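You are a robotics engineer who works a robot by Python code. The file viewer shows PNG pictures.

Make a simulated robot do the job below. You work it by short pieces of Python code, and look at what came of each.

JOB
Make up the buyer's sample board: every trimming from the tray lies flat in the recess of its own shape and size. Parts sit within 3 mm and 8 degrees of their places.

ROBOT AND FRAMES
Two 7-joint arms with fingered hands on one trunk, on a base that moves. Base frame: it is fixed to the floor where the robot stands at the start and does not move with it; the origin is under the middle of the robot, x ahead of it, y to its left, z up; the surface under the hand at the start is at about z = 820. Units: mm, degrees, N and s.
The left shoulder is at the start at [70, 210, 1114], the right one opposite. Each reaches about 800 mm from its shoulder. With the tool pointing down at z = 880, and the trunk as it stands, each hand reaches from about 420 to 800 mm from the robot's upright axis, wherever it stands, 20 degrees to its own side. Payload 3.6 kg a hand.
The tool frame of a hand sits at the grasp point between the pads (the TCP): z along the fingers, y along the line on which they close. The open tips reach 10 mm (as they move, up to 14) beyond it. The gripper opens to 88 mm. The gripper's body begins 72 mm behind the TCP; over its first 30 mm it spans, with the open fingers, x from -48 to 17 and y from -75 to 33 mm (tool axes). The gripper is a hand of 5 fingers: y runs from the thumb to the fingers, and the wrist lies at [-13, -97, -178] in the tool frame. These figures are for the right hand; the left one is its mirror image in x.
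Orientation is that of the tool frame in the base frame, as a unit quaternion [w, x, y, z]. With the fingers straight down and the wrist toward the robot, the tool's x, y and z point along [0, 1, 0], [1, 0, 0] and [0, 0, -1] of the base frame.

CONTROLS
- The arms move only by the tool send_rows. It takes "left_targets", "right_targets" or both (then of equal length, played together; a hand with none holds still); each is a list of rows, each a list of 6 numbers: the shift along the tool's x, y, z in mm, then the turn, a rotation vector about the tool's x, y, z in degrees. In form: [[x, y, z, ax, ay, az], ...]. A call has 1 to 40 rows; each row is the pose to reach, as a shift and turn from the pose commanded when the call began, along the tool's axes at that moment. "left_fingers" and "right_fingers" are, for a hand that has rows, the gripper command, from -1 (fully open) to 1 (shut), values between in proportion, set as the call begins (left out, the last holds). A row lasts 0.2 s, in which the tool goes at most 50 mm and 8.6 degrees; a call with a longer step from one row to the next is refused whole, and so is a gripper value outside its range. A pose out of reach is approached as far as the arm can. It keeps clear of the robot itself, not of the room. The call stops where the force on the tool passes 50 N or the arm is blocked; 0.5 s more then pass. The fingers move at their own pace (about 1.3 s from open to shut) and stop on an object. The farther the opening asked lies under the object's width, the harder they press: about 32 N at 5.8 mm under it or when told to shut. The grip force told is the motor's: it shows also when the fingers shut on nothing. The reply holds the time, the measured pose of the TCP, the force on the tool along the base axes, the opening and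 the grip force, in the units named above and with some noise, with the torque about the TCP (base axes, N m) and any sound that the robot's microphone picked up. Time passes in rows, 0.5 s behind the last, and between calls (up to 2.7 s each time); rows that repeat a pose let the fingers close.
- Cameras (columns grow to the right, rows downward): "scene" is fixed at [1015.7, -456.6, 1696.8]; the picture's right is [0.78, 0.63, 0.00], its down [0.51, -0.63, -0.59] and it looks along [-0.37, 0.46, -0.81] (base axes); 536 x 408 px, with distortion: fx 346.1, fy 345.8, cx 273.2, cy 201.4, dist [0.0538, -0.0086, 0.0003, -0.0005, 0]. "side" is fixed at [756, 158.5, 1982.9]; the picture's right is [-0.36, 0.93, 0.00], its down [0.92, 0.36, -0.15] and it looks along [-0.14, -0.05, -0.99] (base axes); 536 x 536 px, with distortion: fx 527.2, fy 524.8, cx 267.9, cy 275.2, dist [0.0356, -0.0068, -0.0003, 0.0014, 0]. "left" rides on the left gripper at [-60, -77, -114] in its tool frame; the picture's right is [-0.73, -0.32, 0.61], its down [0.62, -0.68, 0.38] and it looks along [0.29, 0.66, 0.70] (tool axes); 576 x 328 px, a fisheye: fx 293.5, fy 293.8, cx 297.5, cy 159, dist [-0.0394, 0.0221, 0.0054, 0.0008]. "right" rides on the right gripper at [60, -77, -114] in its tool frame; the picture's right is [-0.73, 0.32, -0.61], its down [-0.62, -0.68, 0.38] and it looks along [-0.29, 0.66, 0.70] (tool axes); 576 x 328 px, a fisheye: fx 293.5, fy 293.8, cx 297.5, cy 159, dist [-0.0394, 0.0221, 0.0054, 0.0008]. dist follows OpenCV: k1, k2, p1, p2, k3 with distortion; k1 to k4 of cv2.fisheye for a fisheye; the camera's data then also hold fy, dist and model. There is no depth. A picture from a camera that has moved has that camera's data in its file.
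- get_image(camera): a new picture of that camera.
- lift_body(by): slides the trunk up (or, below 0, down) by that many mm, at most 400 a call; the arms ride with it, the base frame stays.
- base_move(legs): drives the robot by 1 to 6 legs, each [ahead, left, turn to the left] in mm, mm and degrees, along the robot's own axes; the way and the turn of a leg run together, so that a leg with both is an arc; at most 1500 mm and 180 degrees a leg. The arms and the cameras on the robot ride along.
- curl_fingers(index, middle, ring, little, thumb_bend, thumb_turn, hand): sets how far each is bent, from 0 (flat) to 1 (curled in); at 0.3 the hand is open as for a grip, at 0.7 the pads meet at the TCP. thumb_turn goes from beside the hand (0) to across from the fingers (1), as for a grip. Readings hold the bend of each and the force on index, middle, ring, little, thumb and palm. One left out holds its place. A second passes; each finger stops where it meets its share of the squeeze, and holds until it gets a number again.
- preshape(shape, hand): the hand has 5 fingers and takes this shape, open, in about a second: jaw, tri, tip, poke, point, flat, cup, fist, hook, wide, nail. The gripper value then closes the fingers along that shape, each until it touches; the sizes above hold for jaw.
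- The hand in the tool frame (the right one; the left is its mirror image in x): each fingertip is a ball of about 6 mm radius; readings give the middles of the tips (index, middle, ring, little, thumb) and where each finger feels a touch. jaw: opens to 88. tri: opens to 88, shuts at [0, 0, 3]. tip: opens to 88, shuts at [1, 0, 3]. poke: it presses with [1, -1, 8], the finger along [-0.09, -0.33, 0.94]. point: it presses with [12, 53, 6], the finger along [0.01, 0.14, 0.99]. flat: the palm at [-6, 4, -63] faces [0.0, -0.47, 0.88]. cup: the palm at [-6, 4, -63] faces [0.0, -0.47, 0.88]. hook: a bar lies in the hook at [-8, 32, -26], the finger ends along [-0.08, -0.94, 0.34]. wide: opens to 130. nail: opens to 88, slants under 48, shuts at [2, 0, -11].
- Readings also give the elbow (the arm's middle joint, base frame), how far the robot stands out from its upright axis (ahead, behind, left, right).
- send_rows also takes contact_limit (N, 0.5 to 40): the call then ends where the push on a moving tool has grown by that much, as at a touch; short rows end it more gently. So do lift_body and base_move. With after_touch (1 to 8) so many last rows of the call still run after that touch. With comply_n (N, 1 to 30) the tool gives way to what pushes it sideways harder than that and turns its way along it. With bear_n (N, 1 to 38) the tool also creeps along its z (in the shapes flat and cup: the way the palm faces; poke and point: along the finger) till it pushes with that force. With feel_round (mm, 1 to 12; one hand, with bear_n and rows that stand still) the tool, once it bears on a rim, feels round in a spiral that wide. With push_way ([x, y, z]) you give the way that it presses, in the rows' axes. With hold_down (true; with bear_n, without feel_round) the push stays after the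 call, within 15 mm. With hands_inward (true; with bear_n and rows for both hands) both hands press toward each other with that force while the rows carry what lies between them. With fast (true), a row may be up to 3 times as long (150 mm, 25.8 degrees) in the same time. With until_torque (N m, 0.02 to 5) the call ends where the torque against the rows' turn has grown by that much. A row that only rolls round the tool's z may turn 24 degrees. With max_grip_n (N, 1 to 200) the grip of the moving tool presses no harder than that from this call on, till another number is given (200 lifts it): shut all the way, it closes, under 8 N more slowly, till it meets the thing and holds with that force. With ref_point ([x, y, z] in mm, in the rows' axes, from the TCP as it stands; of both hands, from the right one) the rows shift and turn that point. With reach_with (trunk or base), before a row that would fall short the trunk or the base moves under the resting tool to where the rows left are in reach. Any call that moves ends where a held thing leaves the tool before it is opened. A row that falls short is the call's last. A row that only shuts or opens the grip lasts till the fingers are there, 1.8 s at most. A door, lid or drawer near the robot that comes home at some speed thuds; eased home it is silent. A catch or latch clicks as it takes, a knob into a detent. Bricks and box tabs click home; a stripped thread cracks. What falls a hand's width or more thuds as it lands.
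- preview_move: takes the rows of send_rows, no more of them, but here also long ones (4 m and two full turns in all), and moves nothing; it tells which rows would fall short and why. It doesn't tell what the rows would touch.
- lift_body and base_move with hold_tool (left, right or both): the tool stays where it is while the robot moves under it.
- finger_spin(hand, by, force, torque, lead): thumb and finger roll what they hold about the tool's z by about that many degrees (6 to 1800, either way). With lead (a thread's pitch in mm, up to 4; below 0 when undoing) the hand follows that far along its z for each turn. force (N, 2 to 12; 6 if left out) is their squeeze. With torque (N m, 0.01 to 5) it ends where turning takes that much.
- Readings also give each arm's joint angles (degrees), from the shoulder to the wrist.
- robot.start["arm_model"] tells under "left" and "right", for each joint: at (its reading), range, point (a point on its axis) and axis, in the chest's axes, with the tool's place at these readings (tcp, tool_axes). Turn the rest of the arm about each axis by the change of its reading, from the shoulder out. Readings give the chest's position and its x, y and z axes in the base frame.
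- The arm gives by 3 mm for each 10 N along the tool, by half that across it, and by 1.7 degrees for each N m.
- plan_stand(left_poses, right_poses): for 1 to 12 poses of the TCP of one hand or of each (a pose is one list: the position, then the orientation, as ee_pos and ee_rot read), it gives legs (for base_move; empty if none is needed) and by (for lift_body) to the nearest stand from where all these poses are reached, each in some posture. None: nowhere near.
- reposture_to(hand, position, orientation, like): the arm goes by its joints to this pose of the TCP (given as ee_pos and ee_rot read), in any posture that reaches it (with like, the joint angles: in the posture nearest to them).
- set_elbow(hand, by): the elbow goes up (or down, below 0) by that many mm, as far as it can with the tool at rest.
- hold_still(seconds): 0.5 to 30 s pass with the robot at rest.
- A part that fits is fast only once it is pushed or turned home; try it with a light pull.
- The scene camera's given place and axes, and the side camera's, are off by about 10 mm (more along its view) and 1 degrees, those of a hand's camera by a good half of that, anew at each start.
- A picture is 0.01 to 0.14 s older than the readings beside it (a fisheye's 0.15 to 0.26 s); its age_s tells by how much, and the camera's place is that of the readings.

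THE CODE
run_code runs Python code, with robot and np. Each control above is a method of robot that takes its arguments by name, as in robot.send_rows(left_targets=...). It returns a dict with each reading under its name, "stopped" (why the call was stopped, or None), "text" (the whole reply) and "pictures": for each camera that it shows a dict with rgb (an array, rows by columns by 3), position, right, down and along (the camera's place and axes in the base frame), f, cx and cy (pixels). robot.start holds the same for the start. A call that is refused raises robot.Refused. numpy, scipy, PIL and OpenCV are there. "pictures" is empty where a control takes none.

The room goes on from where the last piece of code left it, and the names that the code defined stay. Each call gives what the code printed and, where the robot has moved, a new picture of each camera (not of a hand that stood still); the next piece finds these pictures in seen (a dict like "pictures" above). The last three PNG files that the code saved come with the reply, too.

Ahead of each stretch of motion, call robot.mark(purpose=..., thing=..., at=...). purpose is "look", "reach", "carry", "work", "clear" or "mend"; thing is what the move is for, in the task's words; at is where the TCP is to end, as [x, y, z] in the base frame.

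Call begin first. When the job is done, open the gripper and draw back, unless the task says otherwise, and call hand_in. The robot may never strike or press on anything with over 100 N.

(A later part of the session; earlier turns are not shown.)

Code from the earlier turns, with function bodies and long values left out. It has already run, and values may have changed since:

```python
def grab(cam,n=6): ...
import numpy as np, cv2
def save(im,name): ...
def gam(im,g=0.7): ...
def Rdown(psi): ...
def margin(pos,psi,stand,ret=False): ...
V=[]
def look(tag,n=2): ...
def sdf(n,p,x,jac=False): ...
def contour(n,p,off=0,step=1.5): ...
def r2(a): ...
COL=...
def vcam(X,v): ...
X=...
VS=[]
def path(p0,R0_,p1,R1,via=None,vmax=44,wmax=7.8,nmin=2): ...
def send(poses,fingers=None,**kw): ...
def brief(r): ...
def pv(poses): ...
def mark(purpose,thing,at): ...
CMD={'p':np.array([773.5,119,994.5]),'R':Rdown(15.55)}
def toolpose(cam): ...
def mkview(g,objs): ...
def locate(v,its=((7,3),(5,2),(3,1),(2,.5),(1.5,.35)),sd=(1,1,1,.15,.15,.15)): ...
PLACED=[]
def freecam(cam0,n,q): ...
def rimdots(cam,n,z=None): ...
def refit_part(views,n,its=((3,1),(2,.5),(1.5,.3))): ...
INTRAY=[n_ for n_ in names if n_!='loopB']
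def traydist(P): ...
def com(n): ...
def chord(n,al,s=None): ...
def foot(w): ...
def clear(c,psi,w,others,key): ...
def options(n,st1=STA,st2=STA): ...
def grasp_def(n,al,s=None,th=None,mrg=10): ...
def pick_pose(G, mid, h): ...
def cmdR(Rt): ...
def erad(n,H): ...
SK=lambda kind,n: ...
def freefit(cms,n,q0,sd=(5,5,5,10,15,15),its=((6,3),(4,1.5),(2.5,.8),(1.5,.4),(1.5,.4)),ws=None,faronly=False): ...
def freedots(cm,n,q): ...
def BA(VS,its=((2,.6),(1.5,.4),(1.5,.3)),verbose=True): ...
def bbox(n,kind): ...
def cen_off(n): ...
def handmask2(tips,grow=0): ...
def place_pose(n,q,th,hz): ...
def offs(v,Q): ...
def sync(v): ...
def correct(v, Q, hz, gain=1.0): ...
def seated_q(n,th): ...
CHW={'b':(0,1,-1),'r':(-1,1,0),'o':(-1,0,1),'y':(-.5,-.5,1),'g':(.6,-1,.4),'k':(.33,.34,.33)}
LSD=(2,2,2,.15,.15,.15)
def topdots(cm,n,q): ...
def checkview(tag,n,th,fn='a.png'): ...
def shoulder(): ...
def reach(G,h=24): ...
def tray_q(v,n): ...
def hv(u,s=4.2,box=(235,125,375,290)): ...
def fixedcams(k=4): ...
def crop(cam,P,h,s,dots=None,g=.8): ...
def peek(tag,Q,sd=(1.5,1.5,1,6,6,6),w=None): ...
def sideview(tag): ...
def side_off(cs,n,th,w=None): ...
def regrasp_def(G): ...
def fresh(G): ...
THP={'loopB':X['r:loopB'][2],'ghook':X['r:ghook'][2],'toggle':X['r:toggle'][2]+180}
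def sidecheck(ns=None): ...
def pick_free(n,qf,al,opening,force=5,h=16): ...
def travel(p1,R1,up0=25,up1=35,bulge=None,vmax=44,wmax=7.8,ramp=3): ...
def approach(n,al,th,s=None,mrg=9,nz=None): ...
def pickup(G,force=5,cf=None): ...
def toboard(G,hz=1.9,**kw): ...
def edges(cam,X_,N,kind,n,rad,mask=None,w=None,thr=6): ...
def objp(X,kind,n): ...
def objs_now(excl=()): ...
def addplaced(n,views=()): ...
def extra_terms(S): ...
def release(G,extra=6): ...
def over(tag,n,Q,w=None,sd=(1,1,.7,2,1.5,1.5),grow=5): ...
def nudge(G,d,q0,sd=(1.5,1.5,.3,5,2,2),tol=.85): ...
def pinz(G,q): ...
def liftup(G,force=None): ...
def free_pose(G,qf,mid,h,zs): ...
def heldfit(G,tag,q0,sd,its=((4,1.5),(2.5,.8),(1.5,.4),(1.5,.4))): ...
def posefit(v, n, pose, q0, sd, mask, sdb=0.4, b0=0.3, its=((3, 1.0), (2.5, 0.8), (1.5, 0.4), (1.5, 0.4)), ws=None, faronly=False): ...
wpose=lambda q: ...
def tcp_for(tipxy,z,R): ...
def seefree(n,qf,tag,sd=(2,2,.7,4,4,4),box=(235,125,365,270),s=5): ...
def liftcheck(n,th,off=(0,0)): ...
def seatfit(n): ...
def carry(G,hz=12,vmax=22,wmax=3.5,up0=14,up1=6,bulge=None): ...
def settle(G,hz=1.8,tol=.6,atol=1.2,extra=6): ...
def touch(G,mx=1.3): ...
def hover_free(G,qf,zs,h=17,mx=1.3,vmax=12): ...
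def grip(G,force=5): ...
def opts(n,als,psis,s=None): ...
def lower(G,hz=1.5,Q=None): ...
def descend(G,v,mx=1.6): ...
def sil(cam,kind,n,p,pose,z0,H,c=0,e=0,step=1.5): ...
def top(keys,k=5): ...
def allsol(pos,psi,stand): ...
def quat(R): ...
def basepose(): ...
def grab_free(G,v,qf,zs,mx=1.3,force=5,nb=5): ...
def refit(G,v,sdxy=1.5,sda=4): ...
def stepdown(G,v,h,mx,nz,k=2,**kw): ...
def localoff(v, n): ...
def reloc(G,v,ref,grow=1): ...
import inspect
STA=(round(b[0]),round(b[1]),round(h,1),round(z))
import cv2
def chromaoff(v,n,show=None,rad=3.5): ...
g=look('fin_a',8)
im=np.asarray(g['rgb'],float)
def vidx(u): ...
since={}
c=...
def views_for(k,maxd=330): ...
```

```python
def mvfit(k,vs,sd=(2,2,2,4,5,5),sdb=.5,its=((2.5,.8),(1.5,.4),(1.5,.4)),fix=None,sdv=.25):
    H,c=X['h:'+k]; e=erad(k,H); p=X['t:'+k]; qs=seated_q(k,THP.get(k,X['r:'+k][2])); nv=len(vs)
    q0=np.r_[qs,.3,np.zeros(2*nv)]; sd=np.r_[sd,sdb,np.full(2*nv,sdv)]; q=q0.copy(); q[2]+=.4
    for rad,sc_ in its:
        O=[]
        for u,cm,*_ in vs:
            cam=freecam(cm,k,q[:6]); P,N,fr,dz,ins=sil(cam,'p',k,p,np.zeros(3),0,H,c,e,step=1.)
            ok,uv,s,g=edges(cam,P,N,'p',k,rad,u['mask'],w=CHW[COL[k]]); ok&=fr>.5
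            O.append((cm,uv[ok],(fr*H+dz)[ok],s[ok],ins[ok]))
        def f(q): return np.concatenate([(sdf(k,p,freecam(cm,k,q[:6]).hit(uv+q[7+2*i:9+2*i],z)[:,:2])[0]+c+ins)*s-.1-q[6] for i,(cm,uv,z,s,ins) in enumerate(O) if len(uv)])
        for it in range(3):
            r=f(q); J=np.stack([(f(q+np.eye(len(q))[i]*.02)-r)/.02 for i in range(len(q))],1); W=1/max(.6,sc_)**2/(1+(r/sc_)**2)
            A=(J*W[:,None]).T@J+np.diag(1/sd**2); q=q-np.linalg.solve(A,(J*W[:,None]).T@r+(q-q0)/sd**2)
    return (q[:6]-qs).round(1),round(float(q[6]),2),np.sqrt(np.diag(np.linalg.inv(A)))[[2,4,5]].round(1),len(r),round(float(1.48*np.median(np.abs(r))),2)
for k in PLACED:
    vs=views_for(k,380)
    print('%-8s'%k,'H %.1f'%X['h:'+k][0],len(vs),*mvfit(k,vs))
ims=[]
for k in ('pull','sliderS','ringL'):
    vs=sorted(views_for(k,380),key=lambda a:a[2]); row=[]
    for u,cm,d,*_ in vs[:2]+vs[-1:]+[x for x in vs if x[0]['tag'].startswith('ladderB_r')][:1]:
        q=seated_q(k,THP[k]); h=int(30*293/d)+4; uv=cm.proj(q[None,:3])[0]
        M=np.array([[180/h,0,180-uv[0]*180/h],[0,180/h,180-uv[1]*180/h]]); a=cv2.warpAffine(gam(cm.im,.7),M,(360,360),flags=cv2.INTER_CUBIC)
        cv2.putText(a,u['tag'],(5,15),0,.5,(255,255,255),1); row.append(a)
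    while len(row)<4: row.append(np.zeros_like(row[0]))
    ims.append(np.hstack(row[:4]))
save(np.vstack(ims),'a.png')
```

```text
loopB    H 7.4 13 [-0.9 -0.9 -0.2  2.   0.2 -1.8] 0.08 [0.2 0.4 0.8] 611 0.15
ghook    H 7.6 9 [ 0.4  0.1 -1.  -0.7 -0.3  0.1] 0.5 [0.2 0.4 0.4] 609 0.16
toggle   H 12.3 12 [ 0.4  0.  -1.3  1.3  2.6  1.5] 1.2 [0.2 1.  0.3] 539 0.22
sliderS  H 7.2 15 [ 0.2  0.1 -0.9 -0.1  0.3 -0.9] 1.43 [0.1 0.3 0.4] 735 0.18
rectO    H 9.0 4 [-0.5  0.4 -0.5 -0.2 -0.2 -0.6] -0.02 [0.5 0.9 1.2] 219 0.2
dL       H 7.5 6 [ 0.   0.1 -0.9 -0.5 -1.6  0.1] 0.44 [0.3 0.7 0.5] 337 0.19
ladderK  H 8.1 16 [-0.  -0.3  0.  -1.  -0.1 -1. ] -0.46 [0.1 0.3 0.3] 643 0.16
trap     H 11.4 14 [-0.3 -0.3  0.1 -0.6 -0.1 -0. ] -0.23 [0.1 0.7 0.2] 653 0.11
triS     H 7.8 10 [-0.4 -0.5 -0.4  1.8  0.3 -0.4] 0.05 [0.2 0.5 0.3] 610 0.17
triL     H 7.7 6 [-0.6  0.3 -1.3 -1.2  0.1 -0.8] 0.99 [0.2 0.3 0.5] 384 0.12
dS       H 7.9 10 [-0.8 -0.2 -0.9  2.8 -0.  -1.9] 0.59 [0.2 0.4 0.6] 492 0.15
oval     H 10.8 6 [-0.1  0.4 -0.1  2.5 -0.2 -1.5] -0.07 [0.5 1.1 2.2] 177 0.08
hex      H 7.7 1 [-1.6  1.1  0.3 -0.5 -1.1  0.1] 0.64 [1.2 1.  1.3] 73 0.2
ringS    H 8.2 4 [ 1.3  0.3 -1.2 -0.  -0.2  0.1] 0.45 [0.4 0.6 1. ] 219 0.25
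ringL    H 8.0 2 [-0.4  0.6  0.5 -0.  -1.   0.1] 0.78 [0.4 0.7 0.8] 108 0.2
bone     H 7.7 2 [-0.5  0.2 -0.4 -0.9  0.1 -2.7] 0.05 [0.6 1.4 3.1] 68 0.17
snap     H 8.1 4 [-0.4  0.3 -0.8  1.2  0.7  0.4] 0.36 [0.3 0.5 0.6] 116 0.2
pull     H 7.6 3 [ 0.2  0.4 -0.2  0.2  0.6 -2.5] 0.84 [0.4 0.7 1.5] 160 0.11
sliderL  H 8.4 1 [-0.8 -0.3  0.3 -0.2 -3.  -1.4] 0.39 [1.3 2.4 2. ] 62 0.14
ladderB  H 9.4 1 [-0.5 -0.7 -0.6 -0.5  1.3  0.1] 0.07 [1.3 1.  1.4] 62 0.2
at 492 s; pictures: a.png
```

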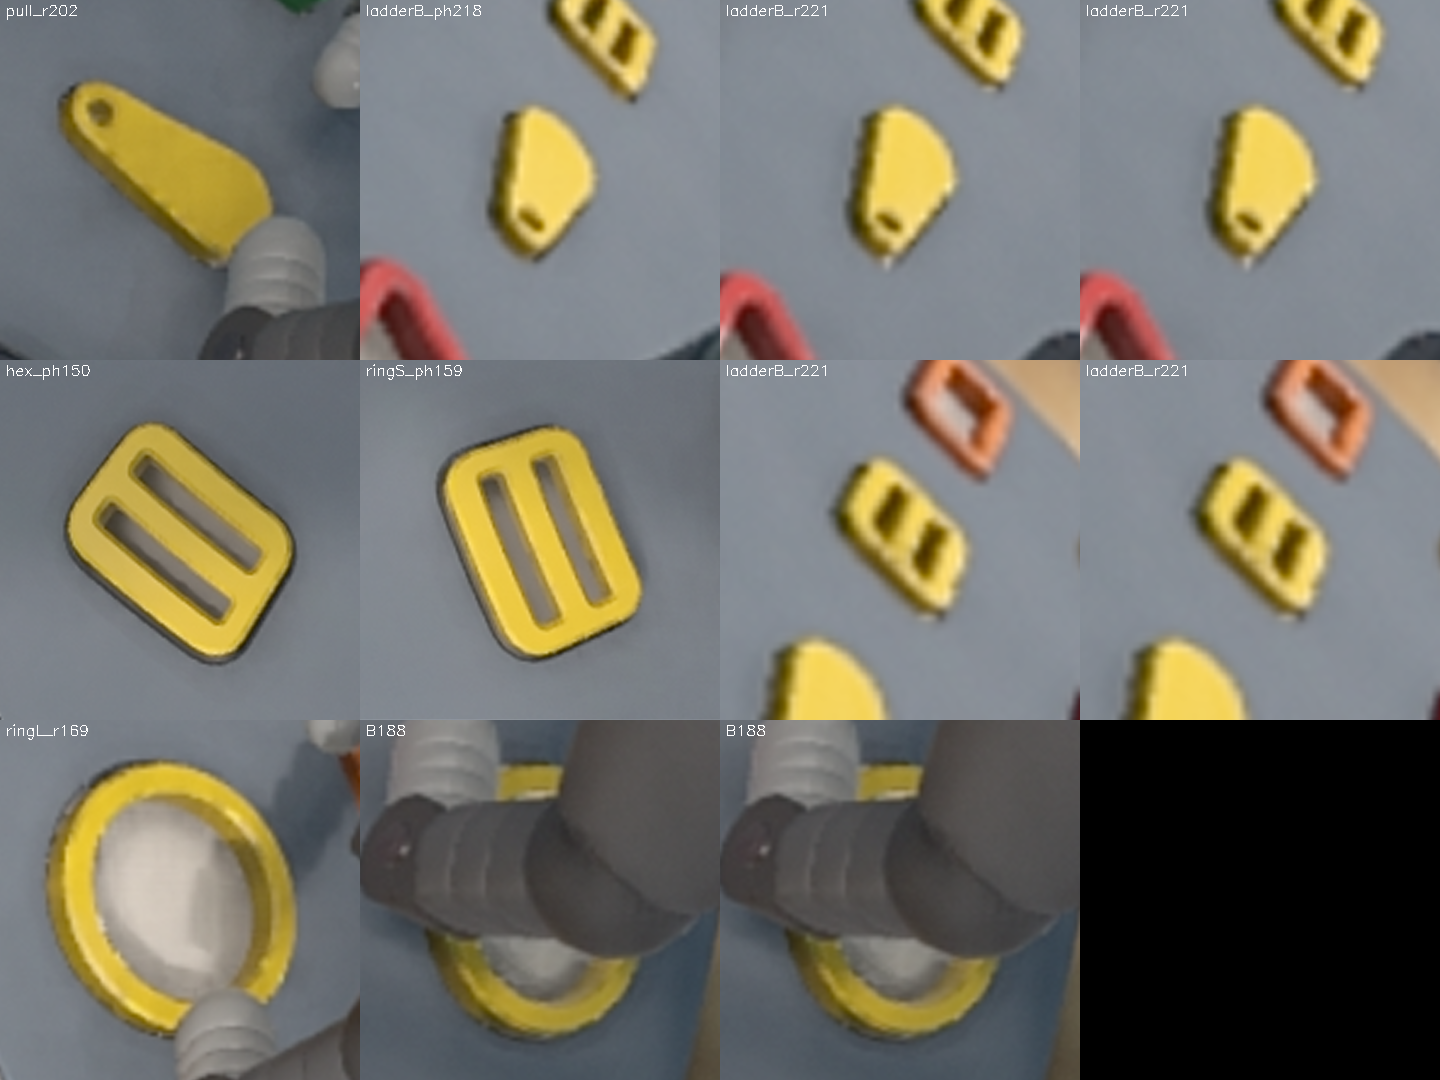

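```python
import copy
vv=VS[-1]; cm0=vcam(X,vv); pe,Re=toolpose(cm0); sync(vv)
relp=Re.T@(cm0.p-pe); relR=Re.T@cm0.R
for pos,psi in (((600,560,900),-85),((590,600,930),-85),((580,560,920),-75),((570,540,920),-70),((560,580,940),-70),((600,520,910),-85)):
    R_=Rdown(psi); cm=copy.copy(cm0); cm.p=np.array(pos)+R_@relp; cm.R=R_@relR; s=[]
    for k in ('sliderL','snap','dL','ghook','ringL','pull','hex','ladderB','triL'):
        P=np.array([*X['r:'+k][:2],840.]); uv=cm.proj(P[None])[0]; ok=8<uv[0]<568 and 8<uv[1]<320 and not vv['hmask'][int(uv[1]),int(uv[0])]
        if ok: s.append((k,int(np.linalg.norm(P-cm.p)),uv.round().astype(int).tolist()))
    ps=path(CMD['p'],CMD['R'],np.array(pos,float),R_,via=[[*(CMD['p'][:2]*.85+np.array(pos[:2])*.15),CMD['p'][2]+25]],vmax=30)
    print(pos,psi,pv(ps)[:40],round(margin(pos,psi,STA)),s)
```

```text
Traceback (most recent call last):
  File "code236", line 7, in <module>
    P=np.array([*X['r:'+k][:2],840.]); uv=cm.proj(P[None])[0]; ok=8<uv[0]<568 and 8<uv[1]<320 and not vv['hmask'][int(uv[1]),int(uv[0])]
                                                                                                      ~~^^^^^^^^^
KeyError: 'hmask'
at 492 s; pictures: none, as the robot has not moved
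```

```python
for pos,psi in (((600,560,900),-85),((590,600,930),-85),((580,560,920),-75),((570,540,920),-70),((560,580,940),-70),((600,520,910),-85),((560,500,930),-70)):
    R_=Rdown(psi); cm=copy.copy(cm0); cm.p=np.array(pos)+R_@relp; cm.R=R_@relR; s=[]
    for k in ('sliderL','snap','dL','ghook','ringL','pull','hex','ladderB','triL'):
        P=np.array([*X['r:'+k][:2],840.]); uv=cm.proj(P[None])[0]; ok=8<uv[0]<568 and 8<uv[1]<320 and not vv['mask'][int(uv[1]),int(uv[0])]
        if ok: s.append((k,int(np.linalg.norm(P-cm.p)),uv.round().astype(int).tolist()))
    ps=path(CMD['p'],CMD['R'],np.array(pos,float),R_,via=[[*(CMD['p'][:2]*.85+np.array(pos[:2])*.15),CMD['p'][2]+25]],vmax=30)
    print(pos,psi,pv(ps)[:40],round(margin(pos,psi,STA)),s)
```

```text
(600, 560, 900) -85 every row is in reach 9 [('sliderL', 264, [258, 88]), ('snap', 210, [212, 150]), ('dL', 327, [287, 51]), ('ghook', 397, [308, 26]), ('ringL', 470, [322, 10]), ('pull', 334, [243, 11]), ('ladderB', 217, [143, 91]), ('triL', 270, [197, 37])]
(590, 600, 930) -85 every row is in reach 0 [('sliderL', 314, [254, 79]), ('snap', 258, [216, 128]), ('dL', 377, [281, 49]), ('ghook', 447, [300, 27]), ('ringL', 519, [314, 12]), ('pull', 385, [242, 14]), ('ladderB', 266, [161, 80]), ('triL', 321, [204, 37])]
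(580, 560, 920) -75 every row is in reach 11 [('sliderL', 287, [254, 94]), ('snap', 234, [198, 139]), ('dL', 348, [290, 66]), ('ghook', 417, [316, 47]), ('ringL', 489, [335, 34]), ('pull', 362, [254, 25]), ('ladderB', 250, [148, 80]), ('triL', 301, [206, 42])]
(570, 540, 920) -70 every row is in reach 20 [('sliderL', 278, [245, 97]), ('snap', 229, [180, 138]), ('dL', 337, [288, 72]), ('ghook', 405, [318, 55]), ('ringL', 477, [340, 44]), ('pull', 355, [253, 29]), ('ladderB', 250, [136, 75]), ('triL', 298, [200, 42])]
(560, 580, 940) -70 every row is in reach 11 [('sliderL', 322, [255, 89]), ('snap', 268, [202, 121]), ('dL', 383, [292, 68]), ('ghook', 451, [319, 54]), ('ringL', 522, [338, 44]), ('pull', 400, [261, 30]), ('ladderB', 288, [163, 68]), ('triL', 340, [216, 41])]
(600, 520, 910) -85 every row is in reach 14 [('sliderL', 243, [228, 117]), ('snap', 201, [174, 193]), ('dL', 300, [265, 71]), ('ghook', 367, [291, 40]), ('ringL', 438, [309, 20]), ('pull', 309, [218, 28]), ('ladderB', 209, [102, 131]), ('triL', 251, [163, 63])]
(560, 500, 930) -70 every row is in reach 26 [('sliderL', 263, [203, 108]), ('snap', 225, [129, 155]), ('dL', 316, [255, 79]), ('ghook', 379, [293, 59]), ('ringL', 448, [320, 46]), ('pull', 337, [220, 33]), ('ladderB', 250, [88, 89]), ('triL', 287, [159, 51])]
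at 492 s; pictures: scene, side
```

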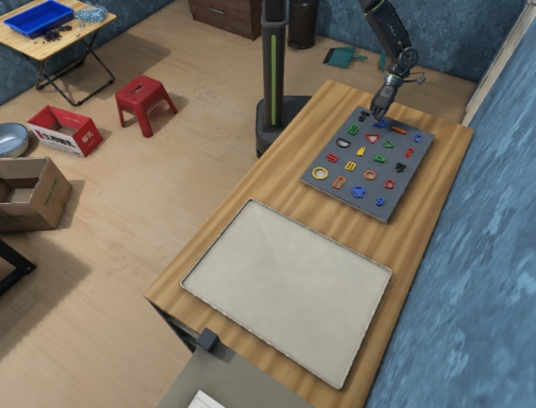

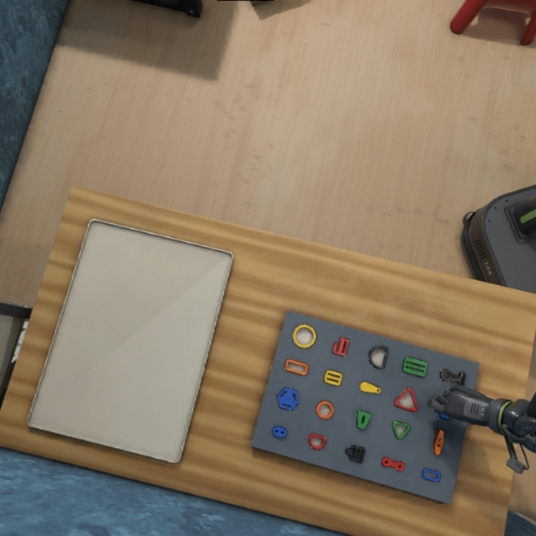

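```python
pos=np.array([555.,530.,942.]); R_=Rdown(-68)
ps=path(CMD['p'],CMD['R'],pos,R_,via=[[CMD['p'][0]-15,CMD['p'][1],CMD['p'][2]+55]],vmax=32); ps+= [(pos,R_)]*2
print(pv(ps),[p_.round().tolist() for p_,_ in ps])
if pv(ps).startswith('every'):
    mark('clear','sample board',pos); r=send(ps,-1.0); brief(r)
    g=look('fin_b',8); vb=mkview(g,objs_now()); print(locate(vb,sd=LSD),X['v:'+vb['id']]-X['he']); VS.append(vb)
    im=np.asarray(g['rgb'],float); c=im[0:190,60:380]; c=255*(np.clip(c,0,255)/255)**.65
    save(cv2.resize(c.astype(np.uint8),None,fx=5,fy=5,interpolation=cv2.INTER_CUBIC),'a.png')
```

```text
every row is in reach [[714.0, 533.0, 864.0], [705.0, 533.0, 879.0], [684.0, 532.0, 897.0], [657.0, 532.0, 911.0], [629.0, 531.0, 923.0], [600.0, 531.0, 931.0], [575.0, 530.0, 938.0], [560.0, 530.0, 941.0], [555.0, 530.0, 942.0], [555.0, 530.0, 942.0], [555.0, 530.0, 942.0]]
t 494.8 stop None pos [554.4, 532.3, 942.4] yaw -68.3 F [-0.2, -0.3, 0.7] w 78.6 g 0.1 ff [0.0, 0.1, 0.0, 0.1, 0.0, 0.0] tips [0.3, 47.5, 3.0] [0.5, -50.2, 0.9] q [  71.  121. -114.  120.   39.  -69.  128.]
    left_mean force : [0.31, 0.02, 0.16]
    right_mean force : [-0.31, 0.01, -0.2]
    right joints allow a turn about the tool's z of : [80.0, -360.0]
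(503, np.float64(0.42)) [ 0.96 -2.04 -0.46  0.   -0.12 -0.1 ]
at 495 s; pictures: scene, right, side, a.png
```

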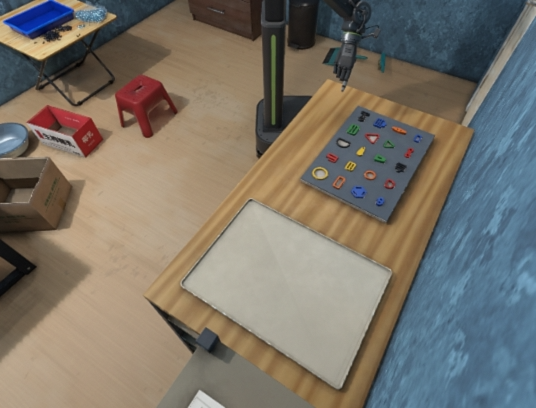

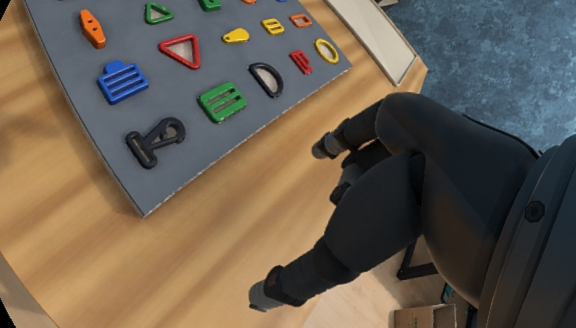

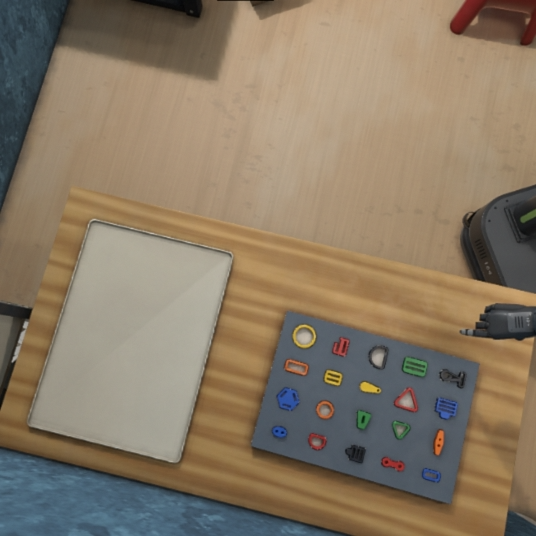

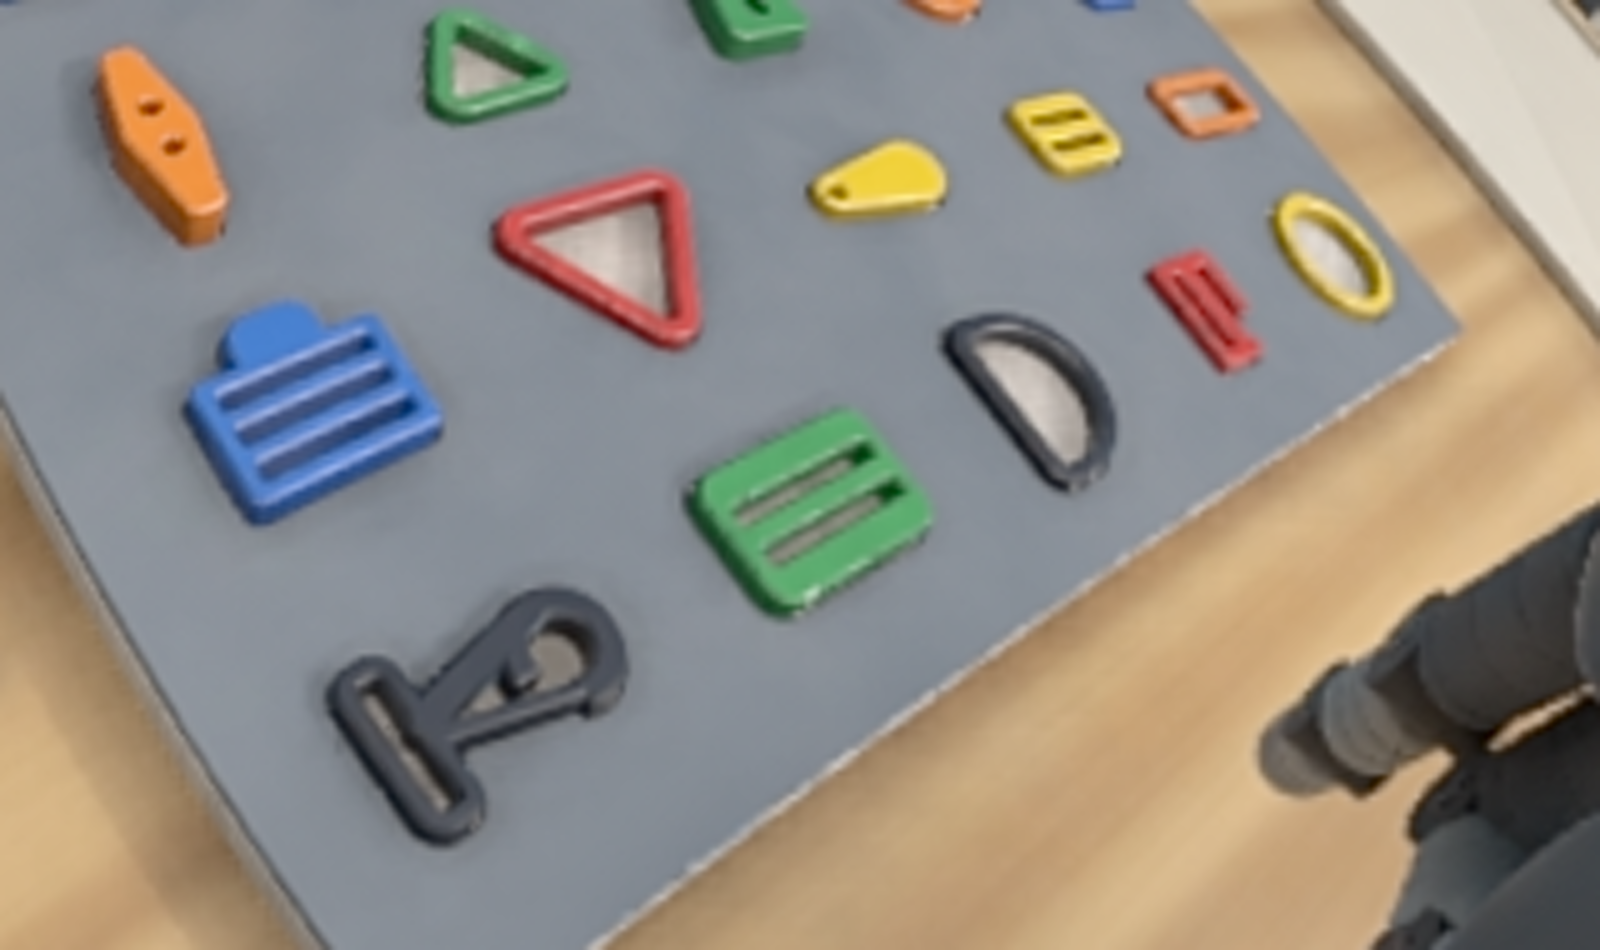

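```python
for k in PLACED:
    vs=views_for(k,520)
    print('%-8s'%k,len(vs),*mvfit(k,vs))
cs=sidecheck()
a=grab('side',12); im=np.asarray(a['rgb'],float); c=im[300:510,240:490]; c=255*(np.clip(c,0,255)/255)**.75
save(cv2.resize(c.astype(np.uint8),None,fx=5.5,fy=5.5,interpolation=cv2.INTER_CUBIC),'a.png')
```

```text
loopB    13 [-0.9 -0.9 -0.2  2.   0.2 -1.8] 0.08 [0.2 0.4 0.8] 611 0.15
ghook    10 [ 0.4  0.2 -0.7 -0.8 -0.6 -0.1] 0.27 [0.2 0.4 0.3] 684 0.15
toggle   13 [ 0.4  0.  -1.3  1.3  2.4  1.5] 1.23 [0.2 0.9 0.2] 597 0.2
sliderS  16 [ 0.2  0.2 -0.9 -0.   0.5 -0.8] 1.39 [0.1 0.3 0.4] 783 0.2
rectO    8 [-0.5  0.7  0.1 -0.1 -0.1 -0.6] -0.49 [0.2 0.4 0.8] 453 0.17
dL       7 [ 0.1  0.3 -0.7 -0.7 -2.2 -0.4] 0.16 [0.2 0.7 0.5] 417 0.16
ladderK  16 [-0.  -0.3  0.  -1.  -0.1 -1. ] -0.46 [0.1 0.3 0.3] 643 0.16
trap     14 [-0.3 -0.3  0.1 -0.6 -0.1 -0. ] -0.23 [0.1 0.7 0.2] 653 0.11
triS     11 [-0.4 -0.5 -0.4  1.9  0.3 -0.4] 0.04 [0.2 0.5 0.3] 636 0.17
triL     7 [-0.7  0.3 -1.2 -1.2  0.  -0.9] 0.8 [0.2 0.3 0.5] 479 0.13
dS       10 [-0.8 -0.2 -0.9  2.8 -0.  -1.9] 0.59 [0.2 0.4 0.6] 492 0.15
oval     6 [-0.1  0.4 -0.1  2.5 -0.2 -1.5] -0.07 [0.5 1.1 2.2] 177 0.08
hex      1 [-1.6  1.1  0.3 -0.5 -1.1  0.1] 0.64 [1.2 1.  1.3] 73 0.2
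ringS    4 [ 1.3  0.3 -1.2 -0.  -0.2  0.1] 0.45 [0.4 0.6 1. ] 219 0.25
ringL    5 [-0.6  0.5  0.6 -0.1  1.  -1.4] 0.08 [0.4 0.7 0.6] 314 0.41
bone     2 [-0.5  0.2 -0.4 -0.9  0.1 -2.7] 0.05 [0.6 1.4 3.1] 68 0.17
snap     5 [-0.6  0.4 -1.   0.8  0.5  0.2] 0.6 [0.3 0.4 0.5] 200 0.16
pull     4 [ 0.3  0.4 -0.3  0.2  0.7 -1.9] 0.91 [0.4 0.6 1.3] 217 0.11
sliderL  2 [-0.2  0.4 -0.6  0.1 -2.2 -0.3] 0.3 [0.4 1.3 1. ] 136 0.14
ladderB  2 [-0.7 -0.7 -1.  -0.   0.3  0.3] 0.04 [0.5 0.7 0.9] 128 0.14
  side loopB [-0.51  0.11] turn 1.7 (38, np.float64(0.24))
  side ghook [-0.48  0.19] turn -1.2 (59, np.float64(0.24))
  side toggle [-0.13  0.69] turn 0.8 (43, np.float64(0.3))
  side sliderS [-0.4   0.28] turn 0.0 (44, np.float64(0.14))
  side rectO [-0.74  0.16] turn -0.5 (52, np.float64(0.46))
  side dL [-0.1   0.85] turn -0.1 (56, np.float64(0.63))
  side ladderK [ 0.28 -0.1 ] turn 0.3 (46, np.float64(0.48))
  side trap [-0.63  0.21] turn -0.2 (41, np.float64(0.45))
  side triS [-0.71 -0.14] turn 1.1 (43, np.float64(0.18))
  side triL [-0.69  0.59] turn -1.2 (58, np.float64(0.25))
  side dS [-0.56 -0.3 ] turn 0.3 (41, np.float64(0.23))
  side oval [0.1  0.15] turn 1.4 (31, np.float64(0.29))
  side hex [-0.87  0.25] turn 0.1 (55, np.float64(0.15))
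  side ringS [0.1  0.09] turn 0.0 (43, np.float64(0.31))
  side ringL [-0.32 -0.36] turn -0.2 (60, np.float64(0.41))
  side bone [-0.45  0.43] turn -0.8 (44, np.float64(0.22))
  side snap [-0.08  0.06] turn -0.2 (51, np.float64(0.67))
  side pull [-0.3   0.98] turn -0.3 (41, np.float64(0.1))
  side sliderL [-0.6   0.39] turn 0.1 (58, np.float64(0.19))
  side ladderB [-1.87  0.48] turn -0.6 (55, np.float64(0.5))
at 500 s; pictures: a.png
```

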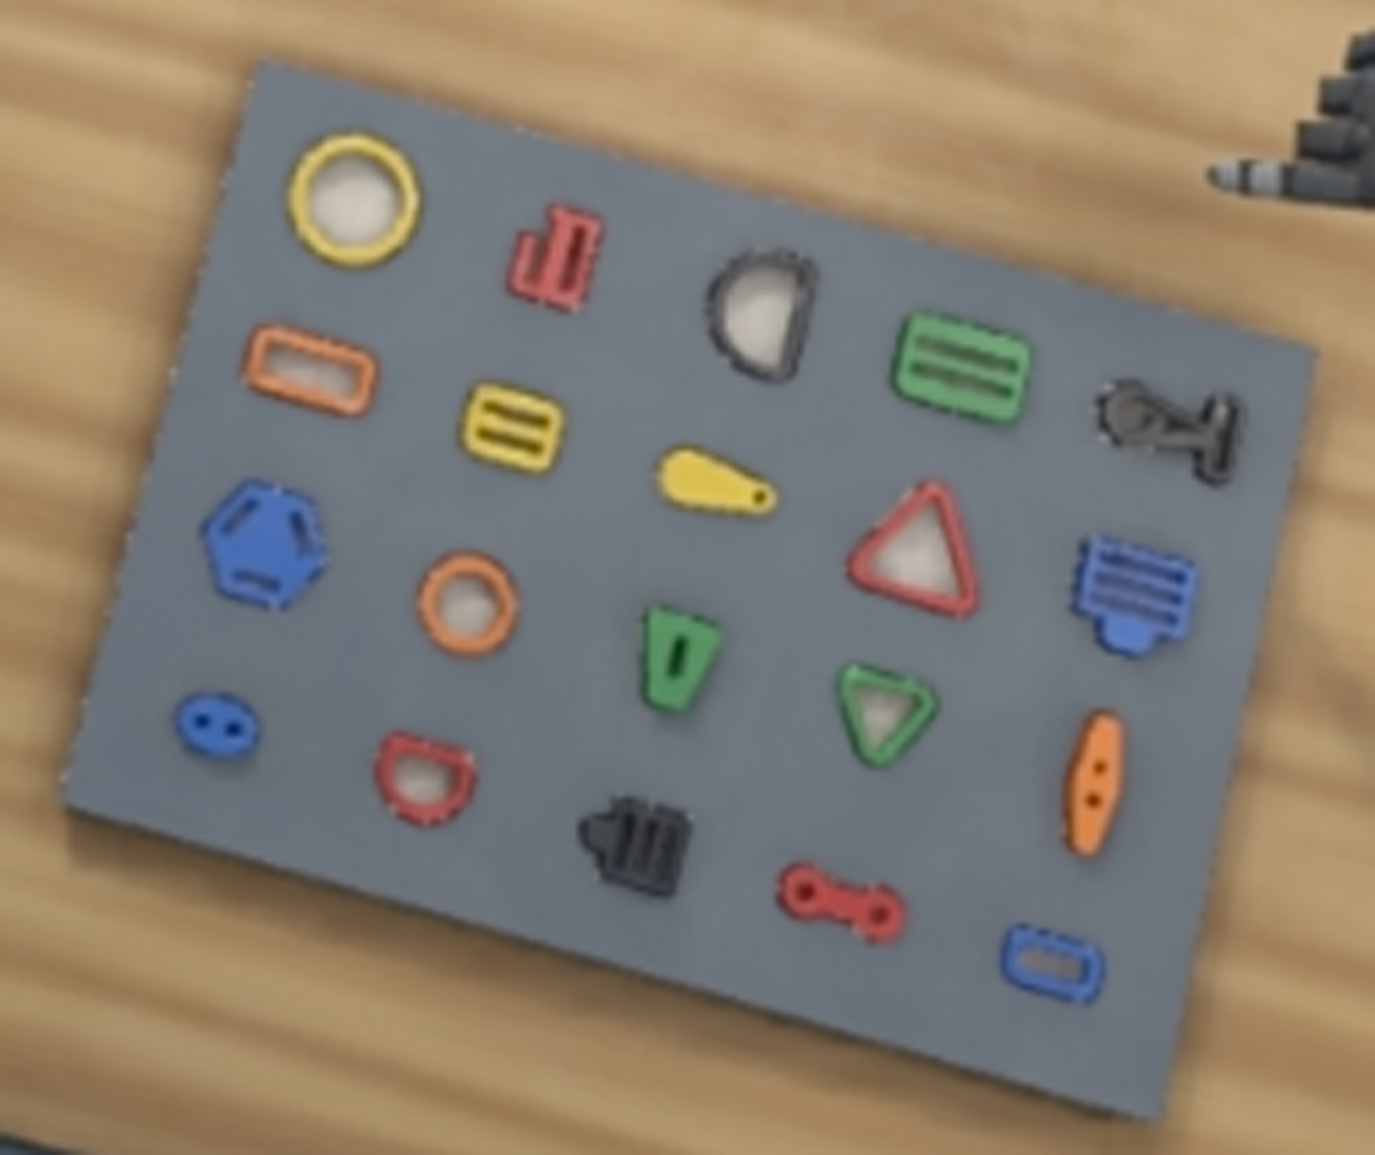

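Request:
hand_in()

```text
Handed in.
```

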